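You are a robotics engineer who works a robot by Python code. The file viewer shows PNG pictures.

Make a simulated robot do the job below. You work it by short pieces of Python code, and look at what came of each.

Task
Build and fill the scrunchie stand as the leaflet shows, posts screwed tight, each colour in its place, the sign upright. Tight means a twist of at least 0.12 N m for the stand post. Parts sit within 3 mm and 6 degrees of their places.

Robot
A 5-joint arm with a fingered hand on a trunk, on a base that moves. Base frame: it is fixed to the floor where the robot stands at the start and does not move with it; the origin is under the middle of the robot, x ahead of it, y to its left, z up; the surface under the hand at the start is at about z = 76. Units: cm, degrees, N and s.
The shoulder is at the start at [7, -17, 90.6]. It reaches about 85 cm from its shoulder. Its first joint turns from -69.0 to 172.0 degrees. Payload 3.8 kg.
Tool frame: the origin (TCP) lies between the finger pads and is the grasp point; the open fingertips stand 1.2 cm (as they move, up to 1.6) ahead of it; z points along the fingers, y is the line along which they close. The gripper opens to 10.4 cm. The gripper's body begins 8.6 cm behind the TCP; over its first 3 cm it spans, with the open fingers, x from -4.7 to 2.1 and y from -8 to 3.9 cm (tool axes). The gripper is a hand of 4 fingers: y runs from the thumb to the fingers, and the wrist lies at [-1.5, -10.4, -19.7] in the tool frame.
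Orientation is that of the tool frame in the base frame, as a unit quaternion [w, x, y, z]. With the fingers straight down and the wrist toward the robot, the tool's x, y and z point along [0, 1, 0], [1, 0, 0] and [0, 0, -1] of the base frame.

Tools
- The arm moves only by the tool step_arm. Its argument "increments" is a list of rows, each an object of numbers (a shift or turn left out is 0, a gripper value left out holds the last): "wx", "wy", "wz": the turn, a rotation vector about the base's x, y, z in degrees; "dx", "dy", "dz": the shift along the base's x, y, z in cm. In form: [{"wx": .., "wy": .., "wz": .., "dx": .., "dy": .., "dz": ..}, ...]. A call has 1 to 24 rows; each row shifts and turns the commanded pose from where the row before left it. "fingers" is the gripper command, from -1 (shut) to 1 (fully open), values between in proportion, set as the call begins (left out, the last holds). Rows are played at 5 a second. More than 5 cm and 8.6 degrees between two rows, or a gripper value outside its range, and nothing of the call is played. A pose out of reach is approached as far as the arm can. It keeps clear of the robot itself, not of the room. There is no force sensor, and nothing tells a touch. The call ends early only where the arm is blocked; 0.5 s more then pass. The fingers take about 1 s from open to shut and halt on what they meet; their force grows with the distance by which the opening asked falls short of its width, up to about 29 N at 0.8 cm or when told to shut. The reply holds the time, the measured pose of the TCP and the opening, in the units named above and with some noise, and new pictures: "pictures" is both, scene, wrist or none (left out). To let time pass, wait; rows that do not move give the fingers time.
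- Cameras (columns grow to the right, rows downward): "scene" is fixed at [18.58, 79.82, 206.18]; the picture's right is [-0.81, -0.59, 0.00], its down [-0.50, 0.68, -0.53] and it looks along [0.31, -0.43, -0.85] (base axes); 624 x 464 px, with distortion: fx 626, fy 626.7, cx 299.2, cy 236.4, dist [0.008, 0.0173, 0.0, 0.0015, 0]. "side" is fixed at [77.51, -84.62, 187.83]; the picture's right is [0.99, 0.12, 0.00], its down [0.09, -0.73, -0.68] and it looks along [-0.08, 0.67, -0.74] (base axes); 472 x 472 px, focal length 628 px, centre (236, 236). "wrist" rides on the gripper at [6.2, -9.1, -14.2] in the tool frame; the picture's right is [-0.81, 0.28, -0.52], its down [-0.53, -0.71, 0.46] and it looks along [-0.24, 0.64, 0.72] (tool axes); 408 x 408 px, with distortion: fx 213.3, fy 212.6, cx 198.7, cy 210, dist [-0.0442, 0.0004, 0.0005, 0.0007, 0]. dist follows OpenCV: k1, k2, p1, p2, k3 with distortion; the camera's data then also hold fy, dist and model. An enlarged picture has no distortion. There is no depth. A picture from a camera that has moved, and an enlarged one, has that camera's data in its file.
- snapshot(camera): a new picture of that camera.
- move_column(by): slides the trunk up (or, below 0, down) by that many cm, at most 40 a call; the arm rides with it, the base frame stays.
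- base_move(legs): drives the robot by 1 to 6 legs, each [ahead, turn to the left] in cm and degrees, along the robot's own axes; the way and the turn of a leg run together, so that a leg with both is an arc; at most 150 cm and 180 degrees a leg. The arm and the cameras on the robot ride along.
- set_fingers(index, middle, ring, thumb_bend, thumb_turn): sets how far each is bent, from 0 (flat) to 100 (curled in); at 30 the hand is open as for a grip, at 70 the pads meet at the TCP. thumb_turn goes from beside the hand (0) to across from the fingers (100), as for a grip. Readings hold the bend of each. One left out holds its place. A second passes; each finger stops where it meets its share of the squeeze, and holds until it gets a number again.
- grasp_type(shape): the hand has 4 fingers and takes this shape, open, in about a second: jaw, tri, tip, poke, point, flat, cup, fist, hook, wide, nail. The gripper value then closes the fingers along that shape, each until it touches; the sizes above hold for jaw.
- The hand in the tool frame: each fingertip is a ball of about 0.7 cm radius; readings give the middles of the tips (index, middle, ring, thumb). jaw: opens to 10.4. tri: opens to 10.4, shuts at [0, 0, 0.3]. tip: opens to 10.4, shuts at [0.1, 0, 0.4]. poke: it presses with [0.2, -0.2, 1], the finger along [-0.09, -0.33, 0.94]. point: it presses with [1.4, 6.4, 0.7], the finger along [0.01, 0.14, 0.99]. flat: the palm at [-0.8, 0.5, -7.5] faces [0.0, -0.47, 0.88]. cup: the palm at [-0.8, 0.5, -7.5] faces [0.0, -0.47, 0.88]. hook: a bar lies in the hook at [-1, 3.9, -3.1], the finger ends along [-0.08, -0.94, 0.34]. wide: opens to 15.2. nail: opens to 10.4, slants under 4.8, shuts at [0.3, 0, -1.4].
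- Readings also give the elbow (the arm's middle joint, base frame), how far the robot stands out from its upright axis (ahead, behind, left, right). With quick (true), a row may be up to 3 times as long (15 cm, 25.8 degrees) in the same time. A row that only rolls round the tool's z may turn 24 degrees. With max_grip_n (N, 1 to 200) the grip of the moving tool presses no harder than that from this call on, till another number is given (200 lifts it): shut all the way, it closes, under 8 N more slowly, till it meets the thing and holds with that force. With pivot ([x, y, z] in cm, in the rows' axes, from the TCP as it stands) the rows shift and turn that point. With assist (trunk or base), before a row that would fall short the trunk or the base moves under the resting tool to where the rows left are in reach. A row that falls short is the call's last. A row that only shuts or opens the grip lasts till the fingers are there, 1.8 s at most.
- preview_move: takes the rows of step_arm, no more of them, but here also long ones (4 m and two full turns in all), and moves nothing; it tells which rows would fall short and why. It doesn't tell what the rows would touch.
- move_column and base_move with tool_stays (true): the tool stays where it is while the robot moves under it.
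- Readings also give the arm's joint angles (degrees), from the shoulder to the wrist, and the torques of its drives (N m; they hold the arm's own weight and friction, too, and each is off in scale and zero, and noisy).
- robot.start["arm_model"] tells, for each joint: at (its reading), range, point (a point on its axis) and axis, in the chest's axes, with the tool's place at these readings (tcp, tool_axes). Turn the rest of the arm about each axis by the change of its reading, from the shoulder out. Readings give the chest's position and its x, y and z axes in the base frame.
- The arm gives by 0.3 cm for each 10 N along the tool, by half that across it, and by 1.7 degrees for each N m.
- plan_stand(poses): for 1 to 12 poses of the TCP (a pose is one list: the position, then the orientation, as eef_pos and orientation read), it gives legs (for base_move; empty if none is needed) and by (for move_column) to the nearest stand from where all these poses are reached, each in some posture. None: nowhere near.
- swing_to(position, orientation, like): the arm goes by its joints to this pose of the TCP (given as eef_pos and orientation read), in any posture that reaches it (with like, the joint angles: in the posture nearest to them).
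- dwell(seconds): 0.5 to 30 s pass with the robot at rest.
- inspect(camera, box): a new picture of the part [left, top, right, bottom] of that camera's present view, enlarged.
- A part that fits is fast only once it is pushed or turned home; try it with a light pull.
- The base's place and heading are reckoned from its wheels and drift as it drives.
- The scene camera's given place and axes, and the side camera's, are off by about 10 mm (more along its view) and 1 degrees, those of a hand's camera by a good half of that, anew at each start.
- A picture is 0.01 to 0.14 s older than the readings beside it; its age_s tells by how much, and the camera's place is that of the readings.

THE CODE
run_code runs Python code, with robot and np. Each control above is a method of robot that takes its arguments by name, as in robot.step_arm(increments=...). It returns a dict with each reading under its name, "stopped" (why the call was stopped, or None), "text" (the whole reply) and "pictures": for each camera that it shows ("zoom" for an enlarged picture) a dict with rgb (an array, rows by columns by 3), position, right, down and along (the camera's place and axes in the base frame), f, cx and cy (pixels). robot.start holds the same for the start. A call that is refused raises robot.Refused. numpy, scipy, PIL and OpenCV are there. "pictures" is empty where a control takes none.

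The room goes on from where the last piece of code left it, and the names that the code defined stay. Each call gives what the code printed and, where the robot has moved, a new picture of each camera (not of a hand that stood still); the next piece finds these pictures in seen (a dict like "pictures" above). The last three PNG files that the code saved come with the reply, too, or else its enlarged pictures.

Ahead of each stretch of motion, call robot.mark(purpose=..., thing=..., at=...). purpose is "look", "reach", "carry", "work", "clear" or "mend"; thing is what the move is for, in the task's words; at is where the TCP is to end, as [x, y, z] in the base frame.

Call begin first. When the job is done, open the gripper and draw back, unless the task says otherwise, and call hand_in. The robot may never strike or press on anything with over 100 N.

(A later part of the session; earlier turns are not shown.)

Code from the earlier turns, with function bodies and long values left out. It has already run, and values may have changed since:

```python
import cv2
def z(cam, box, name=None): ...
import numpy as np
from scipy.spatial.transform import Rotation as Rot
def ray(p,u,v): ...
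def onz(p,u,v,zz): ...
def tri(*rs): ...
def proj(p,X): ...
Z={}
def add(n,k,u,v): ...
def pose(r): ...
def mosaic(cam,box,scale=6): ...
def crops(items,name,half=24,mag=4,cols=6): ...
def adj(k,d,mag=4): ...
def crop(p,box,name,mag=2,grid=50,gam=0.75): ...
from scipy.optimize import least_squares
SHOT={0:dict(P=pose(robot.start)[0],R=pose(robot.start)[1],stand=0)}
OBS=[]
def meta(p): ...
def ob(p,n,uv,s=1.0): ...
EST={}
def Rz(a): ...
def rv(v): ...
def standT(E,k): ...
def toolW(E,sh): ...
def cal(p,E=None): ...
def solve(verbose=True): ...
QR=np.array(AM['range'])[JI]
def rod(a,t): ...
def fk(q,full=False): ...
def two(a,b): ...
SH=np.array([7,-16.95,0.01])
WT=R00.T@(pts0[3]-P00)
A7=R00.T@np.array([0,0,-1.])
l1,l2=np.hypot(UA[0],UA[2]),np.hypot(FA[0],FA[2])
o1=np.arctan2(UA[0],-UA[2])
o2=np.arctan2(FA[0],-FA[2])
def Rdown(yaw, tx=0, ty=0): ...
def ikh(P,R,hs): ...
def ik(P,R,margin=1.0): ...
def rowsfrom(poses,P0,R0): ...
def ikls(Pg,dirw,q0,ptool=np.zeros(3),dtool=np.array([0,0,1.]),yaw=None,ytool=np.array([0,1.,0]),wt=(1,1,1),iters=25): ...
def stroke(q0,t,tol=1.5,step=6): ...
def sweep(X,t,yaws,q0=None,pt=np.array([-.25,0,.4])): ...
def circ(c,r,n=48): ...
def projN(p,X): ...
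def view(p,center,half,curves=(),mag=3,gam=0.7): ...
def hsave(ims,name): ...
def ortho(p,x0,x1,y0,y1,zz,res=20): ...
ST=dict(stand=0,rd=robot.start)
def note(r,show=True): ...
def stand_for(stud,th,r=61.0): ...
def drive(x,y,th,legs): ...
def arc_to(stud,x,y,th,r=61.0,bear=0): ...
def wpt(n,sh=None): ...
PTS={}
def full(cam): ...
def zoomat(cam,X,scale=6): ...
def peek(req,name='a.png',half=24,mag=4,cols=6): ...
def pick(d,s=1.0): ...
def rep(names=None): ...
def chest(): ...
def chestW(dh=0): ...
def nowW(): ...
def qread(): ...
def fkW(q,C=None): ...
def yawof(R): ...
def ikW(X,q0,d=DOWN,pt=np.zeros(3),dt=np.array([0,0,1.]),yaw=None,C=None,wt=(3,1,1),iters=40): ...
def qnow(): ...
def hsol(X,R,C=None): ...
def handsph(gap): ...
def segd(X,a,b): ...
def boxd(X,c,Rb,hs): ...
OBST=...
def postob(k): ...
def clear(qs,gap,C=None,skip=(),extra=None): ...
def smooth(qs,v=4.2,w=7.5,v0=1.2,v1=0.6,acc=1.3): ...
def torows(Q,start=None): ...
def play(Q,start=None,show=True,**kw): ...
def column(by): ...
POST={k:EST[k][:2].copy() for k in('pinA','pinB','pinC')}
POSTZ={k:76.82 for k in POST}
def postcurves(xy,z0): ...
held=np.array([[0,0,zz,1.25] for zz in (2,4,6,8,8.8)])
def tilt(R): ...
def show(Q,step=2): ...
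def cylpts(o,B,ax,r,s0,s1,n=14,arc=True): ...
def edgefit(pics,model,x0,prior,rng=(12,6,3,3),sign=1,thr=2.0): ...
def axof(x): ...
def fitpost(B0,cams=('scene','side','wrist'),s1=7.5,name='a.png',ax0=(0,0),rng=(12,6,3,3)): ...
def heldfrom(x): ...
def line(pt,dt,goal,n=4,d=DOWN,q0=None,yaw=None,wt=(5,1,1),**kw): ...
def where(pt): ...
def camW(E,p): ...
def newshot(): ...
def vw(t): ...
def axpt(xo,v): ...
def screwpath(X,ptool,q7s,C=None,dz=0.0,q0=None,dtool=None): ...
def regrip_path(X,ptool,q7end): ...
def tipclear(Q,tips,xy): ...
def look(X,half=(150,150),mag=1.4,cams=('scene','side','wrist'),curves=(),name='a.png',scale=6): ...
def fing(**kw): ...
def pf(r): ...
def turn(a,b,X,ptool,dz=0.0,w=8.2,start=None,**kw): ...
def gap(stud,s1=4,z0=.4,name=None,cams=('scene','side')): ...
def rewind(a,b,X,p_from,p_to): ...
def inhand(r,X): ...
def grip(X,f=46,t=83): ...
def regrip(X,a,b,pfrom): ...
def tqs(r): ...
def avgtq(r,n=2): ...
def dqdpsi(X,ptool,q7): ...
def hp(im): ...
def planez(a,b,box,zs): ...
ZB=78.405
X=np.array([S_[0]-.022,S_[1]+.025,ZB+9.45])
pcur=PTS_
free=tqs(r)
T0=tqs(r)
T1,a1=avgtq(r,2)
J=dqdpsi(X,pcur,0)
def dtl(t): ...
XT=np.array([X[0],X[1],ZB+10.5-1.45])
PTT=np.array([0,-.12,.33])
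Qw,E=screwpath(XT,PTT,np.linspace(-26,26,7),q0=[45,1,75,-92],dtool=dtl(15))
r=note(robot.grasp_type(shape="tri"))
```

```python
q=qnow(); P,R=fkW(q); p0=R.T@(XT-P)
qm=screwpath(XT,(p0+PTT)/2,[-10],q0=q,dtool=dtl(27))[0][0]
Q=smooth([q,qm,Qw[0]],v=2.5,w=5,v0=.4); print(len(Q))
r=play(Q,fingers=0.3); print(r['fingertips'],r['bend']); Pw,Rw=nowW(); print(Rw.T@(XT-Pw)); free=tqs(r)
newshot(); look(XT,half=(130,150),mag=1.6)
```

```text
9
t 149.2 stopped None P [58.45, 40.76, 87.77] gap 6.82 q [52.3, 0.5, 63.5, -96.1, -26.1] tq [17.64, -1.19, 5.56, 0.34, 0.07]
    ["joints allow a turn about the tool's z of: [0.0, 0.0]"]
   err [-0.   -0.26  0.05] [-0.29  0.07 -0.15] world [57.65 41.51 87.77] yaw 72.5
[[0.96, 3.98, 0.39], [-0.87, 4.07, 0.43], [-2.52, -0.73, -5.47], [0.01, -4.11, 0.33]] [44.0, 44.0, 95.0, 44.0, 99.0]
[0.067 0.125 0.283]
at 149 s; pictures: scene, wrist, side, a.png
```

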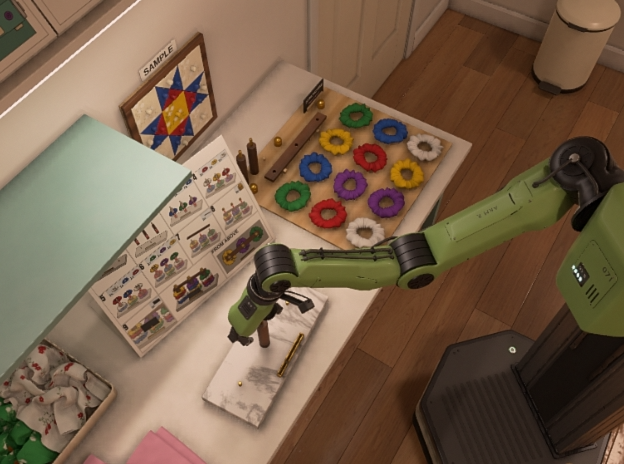

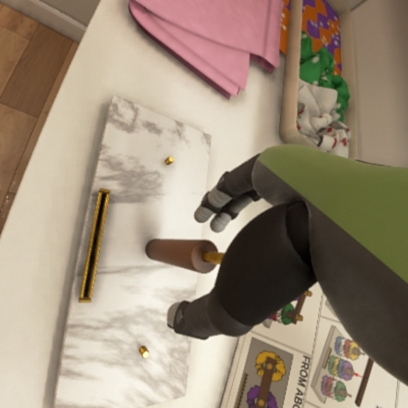

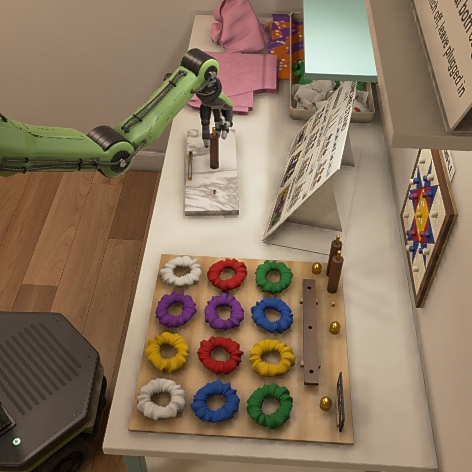

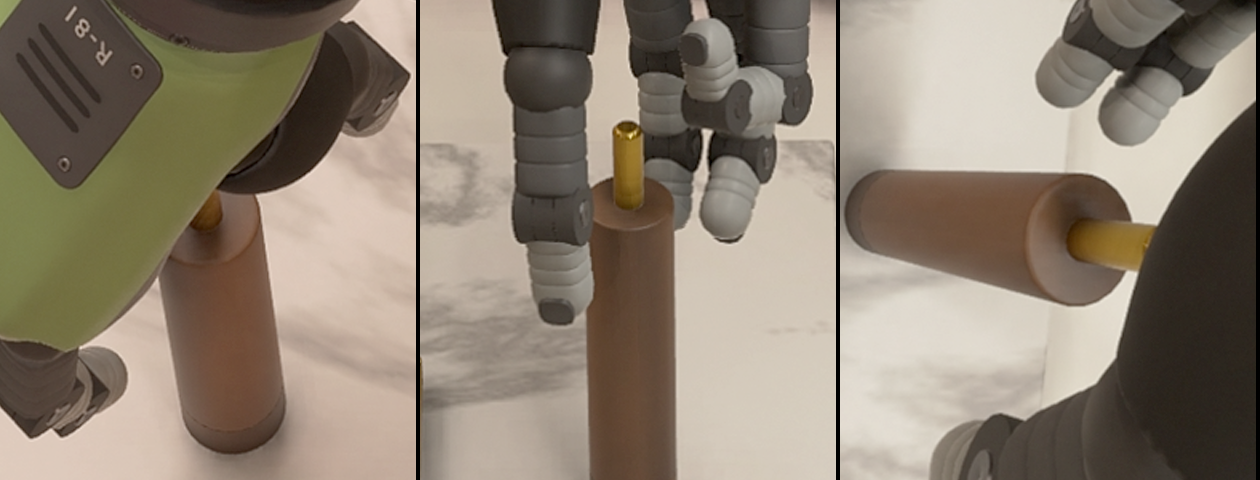

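```python
robot.mark(purpose="work",thing="stand post",at=XT.round(1).tolist())
st=pose(r)
r=note(robot.step_arm(increments=[{}],fingers=-1,max_grip_n=26)); print(r['fingertips']); Pw,Rw=nowW(); print(Rw.T@(XT-Pw))
r=play(smooth(Qw[:4],v=3,w=5.5,v0=2,v1=2),start=st); print(r['fingertips']); Pw,Rw=nowW(); print(Rw.T@(XT-Pw))
r=play(smooth(Qw[3:],v=3,w=5.5,v0=2,v1=2),start=ST['cmd']); print(r['fingertips']); Pw,Rw=nowW(); print(Rw.T@(XT-Pw))
print(free); g=gap('studM')
print(peek(dict(scene=['studL','studR'],side=['studR']),name='b.png',half=20,mag=3))
```

```text
t 151.9 stopped None P [58.6, 40.77, 87.6] gap 1.61 q [51.9, 0.5, 64.1, -95.9, -25.9] tq [17.47, -2.17, 5.29, -0.18, 0.11]
    ["joints allow a turn about the tool's z of: [0.0, 0.0]"]
[[0.95, 1.79, 0.33], [-1.06, 1.33, 0.32], [-2.44, -0.65, -6.01], [0.03, -1.52, 0.34]]
[0.182 0.014 0.12 ]
t 153.5 stopped None P [58.85, 40.92, 87.75] gap 1.44 q [49.8, 2.1, 67.9, -95.2, -0.1] tq [17.01, -2.16, 5.11, -0.01, 0.32]
    ["joints allow a turn about the tool's z of: [0.0, 0.0]"]
   err [ 0.29 -0.03  0.01] [ 0.5  -0.35 -0.04] world [58.05 41.68 87.75] yaw 49.4
[[0.88, 1.52, 0.41], [-0.91, 1.43, 0.25], [-2.54, -0.34, -6.53], [-0.42, -1.57, 0.3]]
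[ 0.229 -0.287  0.374]
t 155.1 stopped None P [58.84, 40.66, 87.72] gap 1.42 q [48.9, 3.4, 69.1, -97.2, 25.6] tq [18.16, -4.06, 4.36, 0.66, 0.54]
    ["joints allow a turn about the tool's z of: [0.0, 0.0]"]
   err [ 0.19 -0.18 -0.01] [ 0.41 -0.62  0.23] world [58.04 41.42 87.72] yaw 26.7
[[0.88, 1.49, 0.18], [-1.05, 1.07, 0.33], [-2.54, -0.34, -6.53], [-0.65, -1.47, 0.2]]
[ 0.245 -0.216  0.377]
[17.64 -1.19  5.56  0.34  0.07]
post bottom [57.634 41.536 78.416] lean deg [ 0.42 -0.38] r 1.188 0.01 [42, 42]
   gap [-0.026  0.02   0.011]
['sc:studL', 'sc:studR', 'si:studR']
at 155 s; pictures: scene, wrist, side, b.png
```

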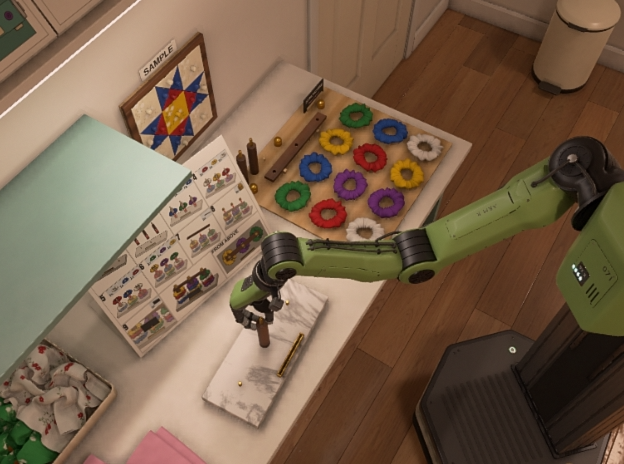

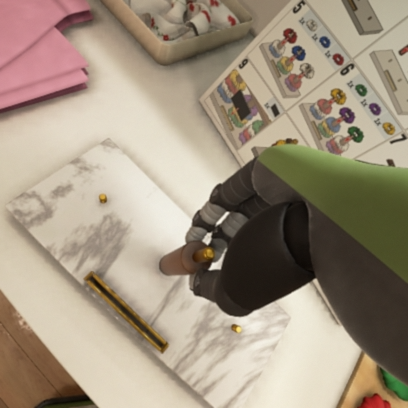

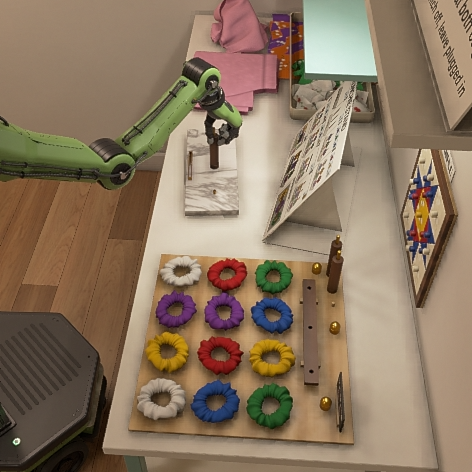

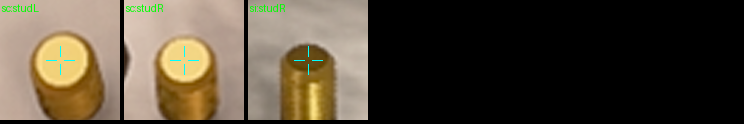

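```python
Csc,Csd=cal(Z['M_sc']),cal(Z['M_sd'])
ZBRD=planez(Csc,Csd,(88,92,-17,-8),np.arange(76.6,77.2,.01)); print('board',ZBRD,planez(Csc,Csd,(50.5,55,-12,-9.5),np.arange(76.6,77.2,.01)))
cols=[['white','purple','yellow','white'],['red','purple','red','blue'],['green','blue','yellow','green']]
def ringmask(im,col):
    h=cv2.cvtColor(im,cv2.COLOR_RGB2HSV).astype(float); H,S,V=h[...,0]*2,h[...,1]/255,h[...,2]/255
    return {'white':(S<.3)&(V>.3),'purple':(H>260)&(H<335)&(S>.35),'yellow':(H>30)&(H<60)&(S>.8),'red':((H<10)|(H>340))&(S>.6),'blue':(H>195)&(H<250)&(S>.35),'green':(H>85)&(H<165)&(S>.35)}[col]
def ringfit(pics,c0,col,zz,res=20,rad=5.4):
    out=[]
    for p in pics:
        im=ortho(p,c0[0]-6,c0[0]+6,c0[1]-6,c0[1]+6,zz,res); m=ringmask(im,col)
        ii,jj=np.indices(m.shape); Xg=c0[0]+6-ii/res; Yg=c0[1]+6-jj/res; m&=np.hypot(Xg-c0[0],Yg-c0[1])<rad
        m=cv2.morphologyEx(m.astype(np.uint8),cv2.MORPH_OPEN,np.ones((3,3))); cs,_=cv2.findContours(m,cv2.RETR_EXTERNAL,cv2.CHAIN_APPROX_NONE)
        f=np.zeros_like(m); cv2.drawContours(f,[max(cs,key=cv2.contourArea)],-1,1,-1); f=f>0; hole=f&(m==0)
        out.append([Xg[f].mean(),Yg[f].mean(),np.sqrt(f.sum()/np.pi)/res,Xg[hole].mean(),Yg[hole].mean(),np.sqrt(hole.sum()/np.pi)/res])
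    return np.array(out)
px=[[(139,566),(288,554),(436,549),(584,537)],[(131,420),(277,409),(428,400),(573,394)],[(121,273),(267,265),(419,253),(565,248)]]
RINGS={}
for i in range(3):
    for j in range(4):
        c0=np.array([96-px[i][j][1]/14,15-px[i][j][0]/14]); o=ringfit([Csc,Csd],c0,cols[i][j],78.1); c=o[:,:2].mean(0); o=ringfit([Csc,Csd],c,cols[i][j],78.1)
        RINGS[(i,j)]=dict(col=cols[i][j],c=o[:,:2].mean(0),hole=o[:,3:5].mean(0)); print((i,j),cols[i][j],o.round(2).tolist())
```

```text
board (np.float64(76.91), np.float64(0.2)) (np.float64(76.76), np.float64(0.41))
(0, 0) white [[56.0, 4.87, 4.11, 55.95, 4.83, 2.07], [55.62, 5.12, 4.36, 55.62, 5.14, 1.84]]
(0, 1) purple [[56.29, -5.66, 4.45, 56.31, -5.61, 1.74], [56.28, -5.57, 4.43, 56.32, -5.6, 1.73]]
(0, 2) yellow [[56.8, -16.21, 4.5, 56.77, -16.19, 1.68], [56.76, -16.2, 4.45, 56.75, -16.21, 1.74]]
code67:15: RuntimeWarning: Mean of empty slice.
  out.append([Xg[f].mean(),Yg[f].mean(),np.sqrt(f.sum()/np.pi)/res,Xg[hole].mean(),Yg[hole].mean(),np.sqrt(hole.sum()/np.pi)/res])
numpy/_core/_methods.py:144: RuntimeWarning: invalid value encountered in scalar divide
  ret = ret.dtype.type(ret / rcount)
(0, 3) white [[61.85, -27.19, 0.7, 61.23, -27.02, 0.03], [58.12, -26.59, 4.03, 57.59, -26.58, 1.87]]
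(1, 0) red [[65.96, 5.6, 4.41, 65.95, 5.61, 1.75], [66.0, 5.61, 4.48, 65.95, 5.56, 1.69]]
(1, 1) purple [[66.68, -4.96, 4.41, 66.67, -4.97, 1.76], [66.64, -4.9, 4.46, 66.68, -5.0, 1.72]]
(1, 2) red [[67.35, -15.49, 4.47, 67.34, -15.47, 1.7], [67.34, -15.5, 4.42, 67.37, -15.52, 1.74]]
(1, 3) blue [[67.98, -26.07, 4.49, 68.0, -26.05, 1.68], [68.02, -26.04, 4.4, 68.03, -26.07, 1.77]]
(2, 0) green [[76.3, 6.26, 4.45, 76.31, 6.31, 1.75], [76.29, 6.27, 4.45, 76.3, 6.27, 1.72]]
(2, 1) blue [[77.01, -4.28, 4.44, 76.96, -4.25, 1.75], [76.99, -4.29, 4.46, 76.99, -4.33, 1.72]]
(2, 2) yellow [[77.67, -14.83, 4.51, 77.68, -14.82, 1.66], [77.72, -14.9, 4.48, 77.69, -14.93, 1.69]]
(2, 3) green [[78.37, -25.39, 4.45, 78.36, -25.36, 1.71], [78.38, -25.37, 4.43, 78.36, -25.41, 1.76]]
at 155 s; pictures: none, as the robot has not moved
```

```python
A_=np.array([[1,i,j] for (i,j),v in RINGS.items() if v['col']!='white']); B_=np.array([v['c'] for v in RINGS.values() if v['col']!='white'])
co=np.linalg.lstsq(A_,B_,rcond=None)[0]; print(co,np.abs(A_@co-B_).max())
for (i,j),v in RINGS.items():
    if v['col']=='white': v['c']=np.array([1,i,j])@co
YS=np.radians(np.arange(-180,180.1,1.0)); RB=Rdown(0)
def ikyaw(D0,Rb=RB,margin=1.5):
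    """D0: TCP minus shoulder in chest axes; all yaws at which the tool (Rb turned about z) reaches it"""
    c_,s_=np.cos(YS),np.sin(YS)
    rot=lambda v:np.c_[c_*v[0]-s_*v[1],s_*v[0]+c_*v[1],0*c_+v[2]]
    D=D0[None]+rot(Rb@WT); a=rot(Rb@A7); xt=rot(Rb[:,0]); d=np.linalg.norm(D,axis=1); Dn=D/d[:,None]
    c=(d*d-l1*l1-l2*l2)/(2*l1*l2); ok=np.abs(c)<=1; g=np.arccos(np.clip(c,-1,1)); q4=g+o1-o2
    al=o1+np.arctan2(l2*np.sin(g),l1+l2*np.cos(g)); out=[]
    for sg in(1,-1):
        e=sg*np.cross(a,Dn); e/=np.linalg.norm(e,axis=1)[:,None]
        u=Dn*np.cos(al)[:,None]-np.cross(e,Dn)*np.sin(al)[:,None]; f=np.cross(e,u); r=np.where(ok,f[:,1],np.nan)
        q=np.degrees(np.c_[np.arctan2(f[:,2],f[:,0]),np.arctan2(-u[:,1],-e[:,1]),q4,(np.arctan2((f*a).sum(1),(u*a).sum(1))-q4+np.pi)%(2*np.pi)-np.pi,np.arctan2((np.cross(-e,xt)*a).sum(1),(-e*xt).sum(1))])
        for i in np.where((r[:-1]*r[1:]<0)&(np.abs(r[:-1]-r[1:])<.3))[0]:
            w=r[i]/(r[i]-r[i+1]); qq=q[i]*(1-w)+q[i+1]*w
            if np.abs(q[i]-q[i+1]).max()<30 and np.all(qq>QR[:,0]+margin) and np.all(qq<QR[:,1]-margin): out.append((np.degrees(YS[i])+w,qq))
    return out
for dz in (30,35,40,45,50,55):
    print('h-z',dz)
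    for rad in (30,35,40,45,50,55,60,64,68):
        print('  ',rad,' '.join(f"{b}:"+'/'.join(f"{(y-b+180)%360-180:.0f}" for y,q in ikyaw(np.array([rad*np.cos(np.radians(b)),rad*np.sin(np.radians(b)),-dz]))) for b in (25,20,15,0,-15,-30,-40,-50,-60,-70,-80,-90)))
```

```text
[[ 55.552   4.932]
 [ 10.397   0.669]
 [  0.676 -10.555]] 0.12685593471596235
h-z 30
   30 25: 20: 15: 0: -15: -30: -40: -50: -60: -70: -80: -90:
   35 25: 20: 15: 0:-4 -15:84 -30: -40: -50: -60: -70: -80: -90:
   40 25: 20:15 15:9 0:-4 -15:-18/32 -30: -40: -50: -60: -70: -80: -90:
   45 25: 20:15 15:10 0:-4 -15:-18/20 -30:92 -40: -50: -60: -70: -80: -90:
   50 25: 20:15 15:10 0:-3 -15:-17 -30:-37/58 -40:93 -50:121 -60: -70: -80: -90:
   55 25: 20:14 15:10 0:-3 -15:-16 -30:-33/33 -40:-52/62 -50:85 -60:101 -70:111 -80:116 -90:
   60 25: 20:13 15:9 0:-2 -15:-14 -30:-29/21 -40:-44/36 -50:-64/57 -60:-88/72 -70:-100/81 -80:86 -90:
   64 25: 20:11 15:8 0:-2 -15:-12 -30:-25 -40:-36/22 -50:-51/35 -60:-67/50 -70:-78/59 -80: -90:
   68 25: 20:9 15:6 0:-2 -15:-10 -30:-20 -40:-29 -50:-39 -60:-49 -70:-56/34 -80:40 -90:
h-z 35
   30 25: 20: 15: 0: -15:53/76 -30: -40: -50: -60: -70: -80: -90:
   35 25: 20:9 15:6 0:-4 -15:-14/7 -30: -40: -50: -60: -70: -80: -90:
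   40 25: 20:12 15:7 0:-4 -15:-15 -30:-34/97 -40: -50: -60: -70: -80: -90:
   45 25: 20:13 15:8 0:-3 -15:-16 -30:-35/55 -40:102 -50: -60: -70: -80: -90:
   50 25: 20:13 15:9 0:-3 -15:-15 -30:-34/26 -40:68 -50:97 -60:117 -70: -80: -90:
   55 25: 20:13 15:9 0:-3 -15:-14 -30:-31/17 -40:-50/36 -50:66 -60:-125/86 -70:98 -80:106 -90:
   60 25: 20:12 15:8 0:-2 -15:-13 -30:-27 -40:-42/19 -50:-63/36 -60:-87/57 -70:71 -80:78 -90:
   64 25: 20:10 15:7 0:-2 -15:-12 -30:-24 -40:-35 -50:-50 -60:-65/31 -70:-74/47 -80:56 -90:
   68 25: 20:8 15:6 0:-2 -15:-10 -30:-19 -40:-27 -50:-37 -60:-46 -70:-51 -80: -90:33
h-z 40
   30 25: 20:1 15:-0 0:-4 -15:-7 -30:-14/30 -40:-30/8 -50: -60: -70: -80: -90:
   35 25: 20:6 15:3 0:-3 -15:-10 -30:-22/40/79 -40: -50: -60: -70: -80: -90:
   40 25: 20:9 15:5 0:-3 -15:-12 -30:-27/9 -40:98 -50: -60: -70: -80: -90:
   45 25: 20:10 15:6 0:-3 -15:-13 -30:-29 -40:-55/60 -50:99 -60: -70: -80: -90:
   50 25: 20:11 15:7 0:-3 -15:-13 -30:-29 -40:-51/20 -50:68 -60:93 -70:109 -80:120 -90:
   55 25: 20:11 15:7 0:-3 -15:-13 -30:-27 -40:-45 -50:-82/30 -60:64 -70:82 -80:92 -90:98
   60 25: 20:10 15:7 0:-2 -15:-12 -30:-25 -40:-38 -50:-58 -60:-81/27 -70:53 -80:66 -90:72
   64 25: 20:9 15:6 0:-2 -15:-11 -30:-22 -40:-32 -50:-46 -60:-60 -70: -80:39 -90:49
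   68 25:9 20:7 15:5 0:-2 -15:-9 -30:-17 -40:-24 -50:-32 -60:-38 -70: -80: -90:
h-z 45
   30 25: 20: 15: 0: -15: -30: -40:-6/27/99 -50:1 -60: -70: -80: -90:
   35 25: 20:2 15:0 0:-3 -15:-7 -30:-13 -40:-26/51/59 -50:10 -60: -70: -80: -90:
   40 25: 20:5 15:3 0:-3 -15:-9 -30:-19 -40:-37 -50:87 -60: -70: -80: -90:
   45 25: 20:7 15:4 0:-3 -15:-10 -30:-22 -40:-41 -50:28/53 -60:91 -70:110 -80: -90:
   50 25: 20:9 15:5 0:-3 -15:-11 -30:-23 -40:-41 -50: -60:63 -70:86 -80:100 -90:110
   55 25: 20:9 15:6 0:-2 -15:-11 -30:-23 -40:-37 -50:-69 -60:-104 -70:59 -80:76 -90:85
   60 25:12 20:9 15:6 0:-2 -15:-10 -30:-21 -40:-32 -50:-51 -60:-72 -70: -80:45 -90:58
   64 25:11 20:8 15:5 0:-2 -15:-9 -30:-19 -40:-27 -50:-39 -60:-51 -70: -80: -90:
   68 25: 20: 15: 0: -15: -30: -40: -50: -60: -70: -80: -90:
h-z 50
   30 25:-6 20:-5 15:-5 0:-3 -15:-0 -30:3 -40:10 -50:71 -60:-26 -70:-11 -80: -90:
   35 25: 20:-1 15:-2 0:-3 -15:-4 -30:-5 -40:-8 -50:-57/-29 -60:4/94 -70:0 -80: -90:
   40 25:4 20:2 15:1 0:-3 -15:-6 -30:-12 -40:-20 -50: -60:16/75 -70:100 -80: -90:
   45 25:7 20:4 15:3 0:-3 -15:-8 -30:-16 -40:-27 -50: -60: -70:81 -80:99 -90:112
   50 25:9 20:6 15:4 0:-2 -15:-9 -30:-18 -40:-30 -50:-118 -60: -70:19/56 -80:79 -90:91
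   55 25:10 20:7 15:4 0:-2 -15:-9 -30:-18 -40:-29 -50:-53 -60:-90 -70: -80:17/52 -90:68
   60 25:9 20:7 15:4 0:-2 -15:-9 -30:-17 -40:-26 -50:-40 -60:-59 -70: -80: -90:
   64 25:8 20:6 15:4 0:-2 -15:-8 -30:-15 -40:-21 -50:-29 -60: -70: -80: -90:
   68 25: 20: 15: 0: -15: -30: -40: -50: -60: -70: -80: -90:
h-z 55
   30 25:-9 20:-7 15:-6 0:-2 -15:2 -30:7 -40:14 -50:-86/31 -60:-56/64 -70:-31/91 -80:-19 -90:-13
   35 25:-4 20:-4 15:-3 0:-2 -15:-1 -30:0 -40:2 -50:-80/9 -60:-29/50 -70:-9/82 -80:-6/102 -90:-5
   40 25:0/146 20:-0/154 15:-1/161 0:-2 -15:-161/-4 -30:-137/-6 -40:-115/-8 -50:-78/-18 -60: -70:7/68 -80:2/90 -90:105
   45 25:3 20:2 15:1 0:-2 -15:-5 -30:-10 -40:-16 -50:-84/-36 -60: -70:27/43 -80:9/75 -90:91
   50 25:6 20:4 15:2 0:-2 -15:-7 -30:-13 -40:-20 -50:-40 -60: -70: -80:21/52 -90:10/72
   55 25:7 20:5 15:3 0:-2 -15:-7 -30:-14 -40:-21 -50:-36 -60:-69 -70: -80: -90:22/45
   60 25:7 20:5 15:3 0:-2 -15:-7 -30:-13 -40:-19 -50:-29 -60:-41 -70: -80: -90:
   64 25: 20: 15: 0: -15: -30: -40: -50: -60: -70: -80: -90:
   68 25: 20: 15: 0: -15: -30: -40: -50: -60: -70: -80: -90:
at 155 s; pictures: none, as the robot has not moved
```

```python
for k in('pinA','pinB'): POST[k]=EST[k][:2].copy(); POSTZ[k]=76.85
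POST['M']=np.array([57.635,41.538]); POSTZ['M']=ZB; OBST['M']=postob('M')
OBST['marble']=lambda X:boxd(X,np.array([56.9,41.4,77.3]),Rz(np.radians(8.9)),[6.7,16.5,1.1])
def robotW(): c,Rc=chestW(); return c[0],c[1],np.degrees(np.arctan2(Rc[1,0],Rc[0,0]))
def Cof(e,h=None): return np.array([e[0],e[1],ST['h0']+ST['col'] if h is None else h]),Rz(np.radians(e[2]))
def opts(X,C,Rb=RB):
    c,Rc=C; th=np.degrees(np.arctan2(Rc[1,0],Rc[0,0]))
    return [((y+th+180)%360-180,q) for y,q in ikyaw(Rc.T@(np.array(X,float)-c)-SH,Rb)]
e0=robotW(); print(e0)
vL,eL=arc_to(EST['studL'],*e0,59.2); vR,eR=arc_to(EST['studR'],*e0,59.2); print(vL,eL,vR,eR)
for nm,e in(('M',e0),('L',eL),('R',eR)):
    for k in('pinB','pinA'):
        for zz in(86.7,90,93):
            print(nm,k,zz,[(round(y),q.round().tolist(),{a:b[0] for a,b in clear([q],5.5,Cof(e)).items() if a!=k}) for y,q in opts([*POST[k],zz],Cof(e))])
for rr in(58,58.6,59.2,59.8,60.4):
    e=arc_to(EST['studL'],*e0,rr)[1]; print(rr,screwpath([*EST['studL'][:2],88],axpt(1.45,-1.3),np.linspace(-168,168,12),Cof(e))[1].max(0))
```

```text
(np.float64(2.4558978506986273), np.float64(0.96144139111023), np.float64(51.21230238991904))
[5.682 5.813] (np.float64(5.78494336336197), np.float64(5.563515701786308), np.float64(57.025296824397984)) [-4.192 -7.686] (np.float64(-0.3812816121041198), np.float64(-2.1206487965251064), np.float64(43.52623887894194))
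M pinB 86.7 [(-17, [55.0, 41.0, 34.0, -66.0, 39.0], {'leaflet': 2.7, 'pinA': 2.5})]
M pinB 90 [(-18, [56.0, 42.0, 38.0, -71.0, 38.0], {'leaflet': 4.0, 'pinA': 3.3})]
M pinB 93 [(-18, [58.0, 43.0, 41.0, -75.0, 37.0], {'leaflet': 5.8, 'pinA': 4.5})]
M pinA 86.7 [(-10, [58.0, 38.0, 31.0, -63.0, 33.0], {'leaflet': 3.6, 'pinB': 0.7})]
M pinA 90 [(-11, [59.0, 39.0, 36.0, -69.0, 33.0], {'leaflet': 4.2, 'pinB': 3.0})]
M pinA 93 [(-11, [60.0, 40.0, 39.0, -73.0, 32.0], {'leaflet': 4.5, 'pinB': 4.2})]
L pinB 86.7 [(-48, [42.0, 50.0, 45.0, -86.0, 71.0], {'leaflet': -2.4, 'pinA': 0.7}), (28, [-64.0, 112.0, 52.0, 20.0, 137.0], {'pinA': 1.7})]
L pinB 90 [(-49, [44.0, 52.0, 49.0, -91.0, 69.0], {'leaflet': 0.4, 'pinA': 1.6}), (38, [-59.0, 111.0, 48.0, 30.0, 126.0], {'pinA': 1.9})]
L pinB 93 [(-48, [46.0, 53.0, 51.0, -94.0, 67.0], {'leaflet': 3.4, 'pinA': 3.2}), (46, [-56.0, 111.0, 44.0, 39.0, 120.0], {'pinA': 3.1})]
L pinA 86.7 [(-39, [42.0, 47.0, 49.0, -85.0, 65.0], {'leaflet': -0.4, 'pinB': -0.1})]
L pinA 90 [(-39, [44.0, 49.0, 52.0, -90.0, 63.0], {'leaflet': 1.3, 'pinB': 1.3}), (37, [-60.0, 115.0, 52.0, 25.0, 132.0], {'leaflet': 4.8, 'pinB': 2.7})]
L pinA 93 [(-39, [46.0, 50.0, 55.0, -93.0, 61.0], {'leaflet': 2.6, 'pinB': 3.0}), (45, [-57.0, 115.0, 48.0, 34.0, 125.0], {'leaflet': 4.5, 'pinB': 3.7})]
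R pinB 86.7 []
R pinB 90 []
R pinB 93 []
R pinA 86.7 []
R pinA 90 []
R pinA 93 []
58 [0.035 4.487]
58.6 [0.    0.859]
59.2 [0.    0.809]
59.8 [0.    0.757]
60.4 [0.025 8.695]
at 155 s; pictures: none, as the robot has not moved
```

```python
def play(Q,start=None,show=True,lead=0,**kw):
    rows=[{}]*lead+torows(Q,start); c,Rc=chest(); n=int(np.ceil(len(rows)/24)); per=int(np.ceil(len(rows)/n))
    for i in range(0,len(rows),per):
        r=note(robot.step_arm(increments=rows[i:i+per],**kw),False)
        if r['stopped']: print('STOPPED',r['text']); break
    P,R=fk(Q[-1]); ST['cmd']=(c+Rc@P,Rc@R); Pm,Rm_=pose(r)
    if show: print('t',r['t'],'gap',r['finger_gap'],'q',qread(),'tq',tqs(r),'err',(Pm-ST['cmd'][0]).round(2),np.degrees(Rot.from_matrix(Rm_@ST['cmd'][1].T).as_rotvec()).round(2),'world',nowW()[0].round(2),'yaw',round(yawof(nowW()[1]),1))
    if 'short' in r['text']: print(r['text'])
    return r
def qcmd():
    Rm,t=standT(EST,ST['stand']); P,R=Rm@ST['cmd'][0]+t,Rm@ST['cmd'][1]; return ikW(P,qread(),R[:,2],yaw=yawof(R),wt=(5,1,1))[0]
def vert(X,C=None,Rb=RB,near=None):
    o=opts(X,C or chestW(),Rb)
    if near is None: near=np.array([55,20,50,-80,20])
    return min(o,key=lambda s:np.abs(s[1]-near).sum())[1]
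q0=qcmd(); P,R=fkW(q0)
qa=ikW(P+[0,0,6],q0,d=R[:,2],wt=(5,1,1))[0]
G=np.array([*POST['pinB'],86.75]); qg=vert(G); qp=vert(G+[0,0,4.5]); qp2=vert(G+[-1.5,-.5,9])
qv=vert([72,20,103])
Q=smooth([q0,qa,qv,qp2,qp]); c_=clear(Q[2:],6); print(c_,clear(Q,6)); show(Q)
Q2=smooth([qp,qg],v=2); print(clear(Q2,5.6))
```

```text
{'M': (2.6, 0, 9), 'leafsup': (-2.5, 6, 1), 'leaflet': (-1.3, 6, 2), 'pinA': (-1.0, 10, 0), 'pinB': (-0.0, 11, 4), 'rings': (4.8, 9, 9), 'wall': (3.8, 43, 0)} {'M': (1.7, 0, 4), 'leafsup': (-2.5, 8, 1), 'leaflet': (-1.3, 8, 2), 'pinA': (-1.0, 12, 0), 'pinB': (-0.0, 13, 4), 'rings': (4.8, 11, 9), 'wall': (3.8, 45, 0)}
57 [[57.8, 41.6, 89.5, 19.2], [60.1, 40.2, 92.6, 17.2], [66.0, 35.4, 89.3, 12.4], [71.5, 29.8, 86.8, 7.2], [76.5, 23.5, 85.3, 4.5], [81.2, 16.7, 85.1, 10.0], [85.4, 9.7, 86.5, 18.3], [89.0, 3.1, 89.9, 27.8], [91.9, -1.9, 95.6, 37.9], [93.1, -3.0, 103.0, 45.5], [92.1, 0.4, 108.0, 46.2], [89.3, 5.6, 110.0, 41.2], [85.4, 10.8, 109.6, 32.3], [80.7, 15.2, 107.7, 21.0], [75.4, 18.5, 104.9, 8.3], [74.1, 19.6, 104.7, 5.3], [79.4, 17.7, 109.5, 18.6], [84.2, 14.4, 114.2, 31.1], [88.5, 9.7, 118.4, 42.3], [92.0, 3.9, 121.5, 51.3], [94.6, -2.6, 122.7, 57.1], [96.3, -8.8, 121.4, 58.5], [96.9, -13.3, 117.5, 54.4], [96.4, -14.3, 111.5, 44.9], [94.9, -11.0, 105.1, 31.6], [92.5, -4.7, 100.4, 17.8], [89.5, 2.1, 97.5, 5.4], [88.6, 5.2, 93.8, 0.7], [89.6, 5.2, 91.3, 0.0]]
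{'leaflet': (2.7, 3, 17), 'pinA': (2.5, 3, 9), 'pinB': (1.4, 3, 9)}
at 155 s; pictures: none, as the robot has not moved
```

```python
def via(X,qi,C=None,wq=.5,wtilt=1.0):
    c,Rc=C or chestW(); Xg=Rc.T@(np.array(X,float)-c)
    def f(q): P,R=fk(q); return np.r_[(P-Xg)*10,R[:2,2]*57.3*wtilt,(q-qi)*wq]
    return least_squares(f,np.clip(qi,QR[:,0]+2.1,QR[:,1]-2.1),bounds=(QR[:,0]+2,QR[:,1]-2)).x
qv=via([74,20,99],(qa+qp2)/2)
Q=smooth([q0,qa,qv,qp2,qp]); c_=clear(Q[2:],6); print(c_,clear(Q,6)); show(Q)
if min(v[0] for v in c_.values())>1.4:
    robot.mark(purpose="clear",thing="stand post",at=fkW(qa)[0].round(1).tolist())
    r=note(robot.step_arm(increments=[{}],fingers=0.1)); print(r['fingertips'])
    robot.mark(purpose="reach",thing="stand post",at=G.round(1).tolist())
    r=play(smooth([q0,qa,qv,qp2,qp,qg]),start=ST['cmd'])
    newshot(); Pw,Rw=nowW(); print(Rw.T@(G-Pw))
    look(G,half=(130,130),mag=1.5,curves=postcurves(POST['pinB'],76.85))
```

```text
{'M': (4.0, 0, 0), 'leaflet': (2.7, 8, 0), 'pinB': (2.9, 15, 9), 'pinA': (3.7, 15, 9)} {'M': (1.8, 0, 4), 'leaflet': (2.7, 10, 0), 'pinB': (2.9, 17, 9), 'pinA': (3.7, 17, 9)}
18 [[57.9, 41.7, 92.4, 19.1], [62.1, 36.9, 95.0, 15.7], [67.2, 30.8, 96.1, 11.7], [71.6, 24.3, 97.6, 7.7], [75.9, 17.8, 99.6, 4.3], [81.3, 11.9, 99.7, 2.3], [86.3, 6.4, 97.7, 0.6], [89.0, 4.7, 93.7, 0.1], [89.6, 5.2, 91.3, 0.0]]
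t 156.5 stopped None P [58.76, 40.9, 87.69] gap 5.62 q [49.3, 3.3, 68.5, -97.5, 25.9] tq [17.8, 0.65, 5.43, 0.32, 0.13]
    ["joints allow a turn about the tool's z of: [0.0, 0.0]"]
[[0.96, 3.54, 0.4], [-0.87, 3.58, 0.39], [-2.48, -0.69, -5.48], [-0.02, -3.74, 0.21]]
t 160.9 gap 5.65 q [ 55.2  41.4  33.5 -65.5  39. ] tq [14.14  7.34  5.36  0.38  0.12] err [-0.02  0.01 -0.12] [ 0.08  0.07 -0.19] world [89.57  5.25 86.64] yaw -17.6
[-0.003  0.022 -0.11 ]
at 161 s; pictures: scene, wrist, side, a.png
```

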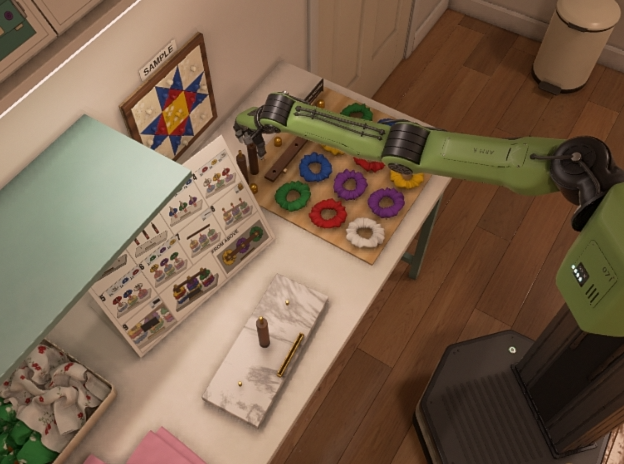

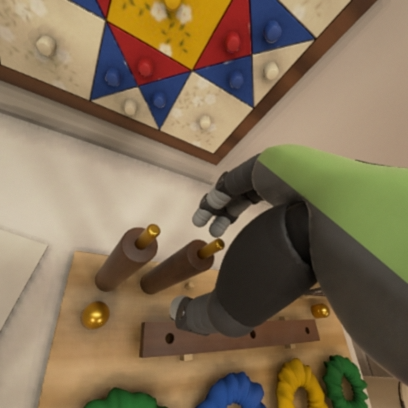

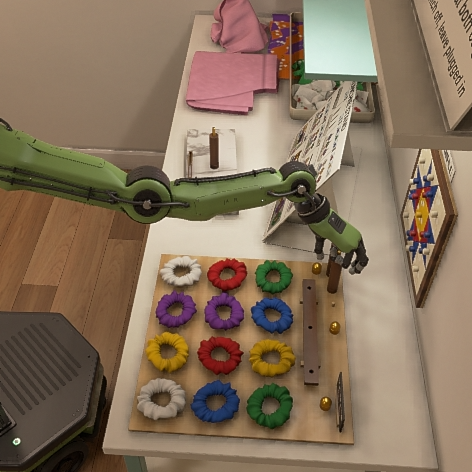

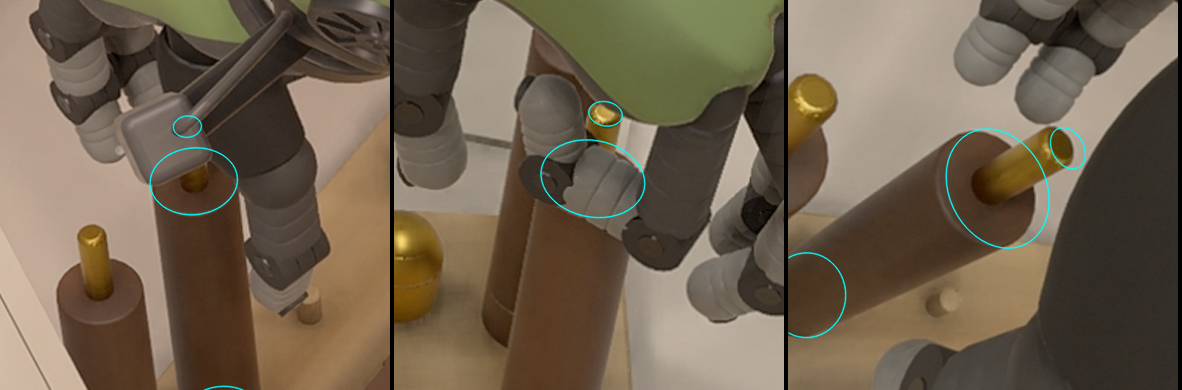

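```python
r=note(robot.step_arm(increments=[{}],fingers=-1,max_grip_n=12)); print(r['fingertips'])
assert 1.2<r['finger_gap']<2.4
robot.mark(purpose="carry",thing="stand post",at=[59.3,31.2,88.6])
q0=qnow(); P,R=fkW(q0)
Q=smooth([q0]+[vert(P+[0,0,dz],near=q0) for dz in(1,2,4,7)],v=2.5,v0=.5,acc=.6)
r=play(Q); del OBST['pinB']
def base(legs):
    r=robot.base_move(legs=[[round(float(a),2),round(float(t),2)] for a,t in legs]); old=ST['stand']; ST['stand']=max(s['stand'] for s in SHOT.values())+1 if max(s['stand'] for s in SHOT.values())>=old else old+1
    EST[('stand',ST['stand'])]=EST[('stand',old)].copy(); note(r,False); print('t',r['t'],r['stopped'],r['robot x, y, heading'],r['chest position']); ST['cmd']=pose(r); return r
v,e=arc_to(EST['studR'],*robotW(),59.2); print(v,e)
r=base([v]); newshot()
print(peek(dict(wrist=['hole1','hole2','hole3','pinA','brdFL','bar1N','signL'],scene=['Hs1','Hs3','Hs4'],side=['Hs1','Hs2','Hs3','Hs4']),half=32,mag=3,cols=7))
```

```text
t 163.0 stopped None P [89.74, 3.94, 86.65] gap 1.31 q [55.2, 41.4, 33.5, -65.5, 39.0] tq [13.8, 7.59, 5.44, 0.37, 0.09]
    ["joints allow a turn about the tool's z of: [0.0, 0.0]"]
[[0.92, 1.21, 0.41], [-0.92, 1.07, 0.34], [-2.53, -0.71, -5.86], [-0.09, -1.96, 0.23]]
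t 165.0 gap 1.28 q [ 58.8  43.1  41.1 -75.9  36.1] tq [15.16  6.95  5.08  0.51  0.08] err [ 0.05 -0.09  0.06] [0.02 0.17 0.16] world [89.64  5.15 93.72] yaw -17.7
[-4.192 -7.692] (np.float64(-0.3847526407240669), np.float64(-2.11442834689964), np.float64(43.52026632475506))
t 166.4 None [-0.5, -1.92, 42.7] [-0.45, -2.01, 118.46]
['wr:hole1', 'wr:hole2', 'wr:hole3', 'wr:signL', 'sc:Hs1', 'sc:Hs3', 'sc:Hs4', 'si:Hs1', 'si:Hs2', 'si:Hs3', 'si:Hs4']
at 166 s; pictures: scene, wrist, side, a.png
```

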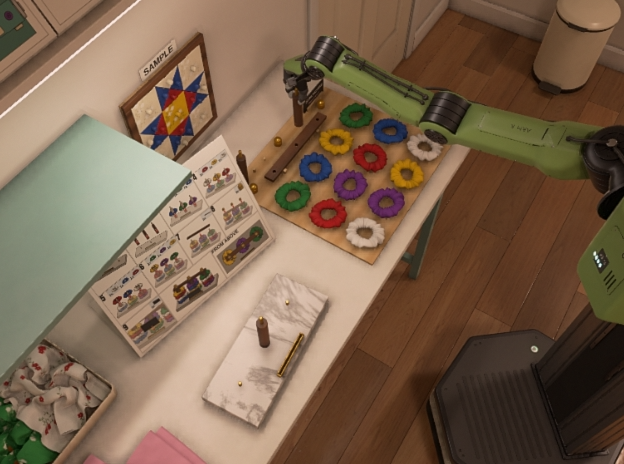

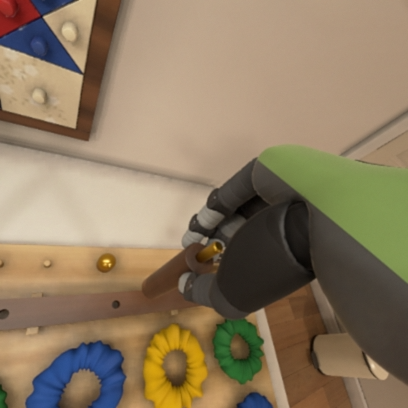

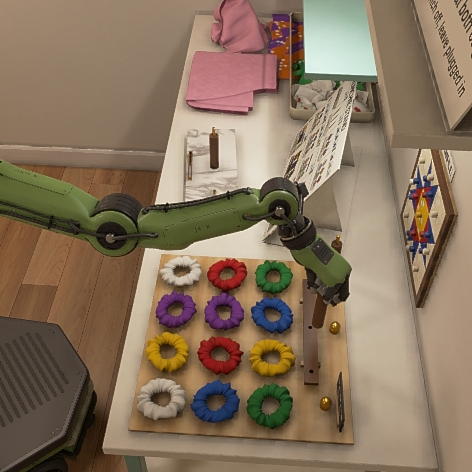

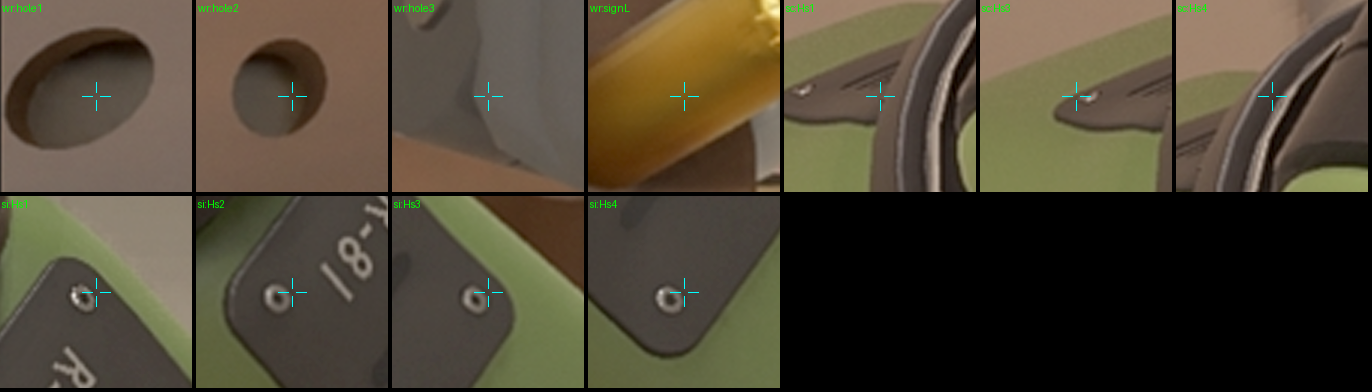

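```python
def solve_stand(last=None):
    k=ST['stand']; oo=[o for o in OBS if SHOT[o[0]['shot']]['stand']==k and (o[0]['cam']=='wrist')!=(o[1][0]=='H')]
    shots=sorted({o[0]['shot'] for o in oo}); x0=np.r_[EST[('stand',k)],np.zeros(6*len(shots))]; pri=x0[:3].copy()
    def f(x,det=False):
        E=dict(EST); E[('stand',k)]=x[:3]; out=[]
        for i,s in enumerate(shots): E[('shot',s)]=x[3+6*i:9+6*i]
        for p,n,uv,s in oo:
            o,A=camW(E,p); X=E[n] if n in E else PTS[n]
            if n[0]=='H': Pw,Rw=toolW(E,p['shot']); X=Pw+Rw@X
            c=A.T@(X-o); out.append((np.array([p['cx']+p['f']*c[0]/c[2],p['cy']+p['f']*c[1]/c[2]])-uv)/(s*1.5))
        if det: return out
        return np.r_[np.concatenate(out),(x[:3]-pri)/[.7,.7,.008],x[3:]/np.tile([.05,.05,.06,.0012,.0012,.0012],len(shots))]
    sol=least_squares(f,x0,x_scale='jac',loss='soft_l1',f_scale=2); x=sol.x
    EST[('stand',k)]=x[:3].copy()
    for i,s in enumerate(shots): EST[('shot',s)]=x[3+6*i:9+6*i].copy()
    e=[np.linalg.norm(v) for v in f(x,True)]; print('stand',k,x[:2].round(2),np.degrees(x[2]).round(2),'change',(x[:2]-pri[:2]).round(2),'resid max',round(max(e),1),oo[int(np.argmax(e))][1],'shot',x[-6:-3].round(2))
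pick({'wr:hole1':(-16,-6,3),'wr:hole2':(-13,-8,1.5),'sc:Hs3':(12,0,1.5),'si:Hs1':(-14,6),'si:Hs2':(-15,6),'si:Hs3':(-13,7),'si:Hs4':(-15,8)},0.8)
solve_stand()
STUD={'L':np.array([56.015,51.882]),'M':np.array([57.64,41.54]),'R':np.array([59.284,31.194])}
Pw,Rw=nowW(); xp=fitpost(Pw+Rw@[0,-.2,9.75],cams=('scene','side','wrist'),name=None); pt,dt=heldfrom(xp); print(pt,dt)
q0=qnow(); T=np.array([*STUD['R'],79.5+1.2])
qt,*e=ikW(T,[42,1,84,-90,0],pt=pt,dt=dt,wt=(5,1,1)); print(qt,e); qt2=ikW(T+[0,-.5,2.5],qt,pt=pt,dt=dt,wt=(5,1,1))[0]
qv=via([71,11,95],(q0+qt)/2); Q=smooth([q0,qv,qt2,qt]); c_=clear(Q,2,extra=held); print(c_); show(Q)
```

```text
stand 2 [-0.45  0.76] 0.81 change [-0.02 -0.03] resid max 0.5 hole2 shot [-0.   -0.    0.01]
code34:8: RuntimeWarning: invalid value encountered in arccos
  v=o-B; v-=ax*(v@ax); d=np.linalg.norm(v); v/=d; t=np.cross(ax,v); a=np.arccos(r/d); P=[];N=[]
post bottom [86.121 -9.636 84.002] lean deg [1.03 1.74] r 1.176 0.24 [41, 41, 36]
[-0.157 -0.37   9.738] [-0.038 -0.003  0.999]
[ 41.528   1.971  85.908 -90.291   6.048] [np.float64(8.379246860971033e-10), np.float64(0.0), 0]
{'rings': (5.3, 7, 22), 'marble': (2.0, 15, 22), 'table': (3.8, 15, 22)}
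16 [[84.5, -5.8, 95.0, 1.4], [80.0, 0.6, 96.1, 3.6], [74.7, 6.5, 96.0, 4.8], [70.2, 12.9, 94.5, 5.4], [66.2, 19.7, 93.3, 5.2], [62.2, 26.2, 93.0, 3.6], [59.7, 30.8, 92.9, 2.2], [59.7, 31.2, 90.4, 2.2]]
at 166 s; pictures: 352_zoom.png, 353_zoom.png, 354_zoom.png
```

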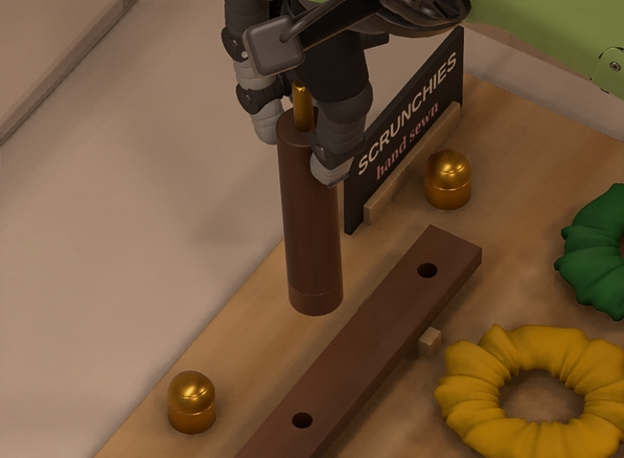

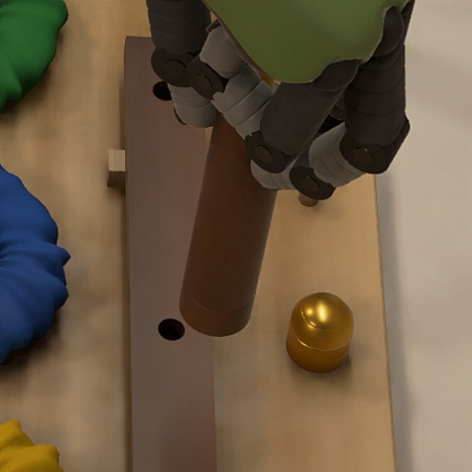

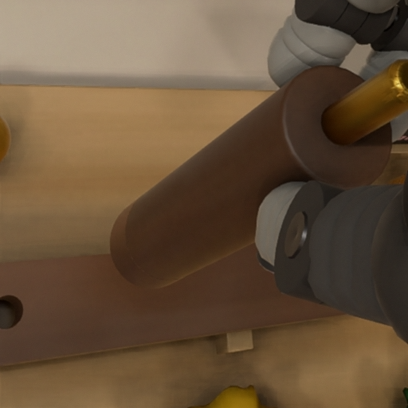

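```python
r=play(Q); newshot()
xp=fitpost(where(pt)); print('vs stud',xp[:3]-[*STUD['R'],79.5],heldfrom(xp))
xp2=fitpost(xp[:3],cams=('scene','side'),name=None); print('vs stud',xp2[:3]-[*STUD['R'],79.5])
print(peek(dict(wrist=['studR','bFR','bNR'],scene=['Hs1','Hs2','Hs3','Hs4'],side=['studR']),name='b.png',half=28,mag=3,cols=8))
```

```text
t 170.7 gap 1.13 q [ 41.4   1.9  86.8 -91.1   6. ] tq [15.7   0.18  5.23  0.57  0.08] err [-0.12 -0.    0.04] [-0.04  0.1   0.06] world [59.57 31.23 90.48] yaw 37.3
post bottom [59.021 31.36  80.832] lean deg [ 0.68 -1.23] r 1.188 0.24 [41, 42, 38]
vs stud [-0.263  0.166  1.332] (array([ 0.066, -0.368,  9.657]), array([-0.014,  0.003,  1.   ]))
post bottom [59.026 31.346 80.847] lean deg [ 0.87 -1.68] r 1.189 0.06 [40, 42]
vs stud [-0.258  0.152  1.347]
['wr:studR', 'wr:bFR', 'wr:bNR', 'sc:Hs1', 'sc:Hs2', 'sc:Hs3', 'sc:Hs4', 'si:studR']
at 171 s; pictures: scene, wrist, side, a.png, b.png
```

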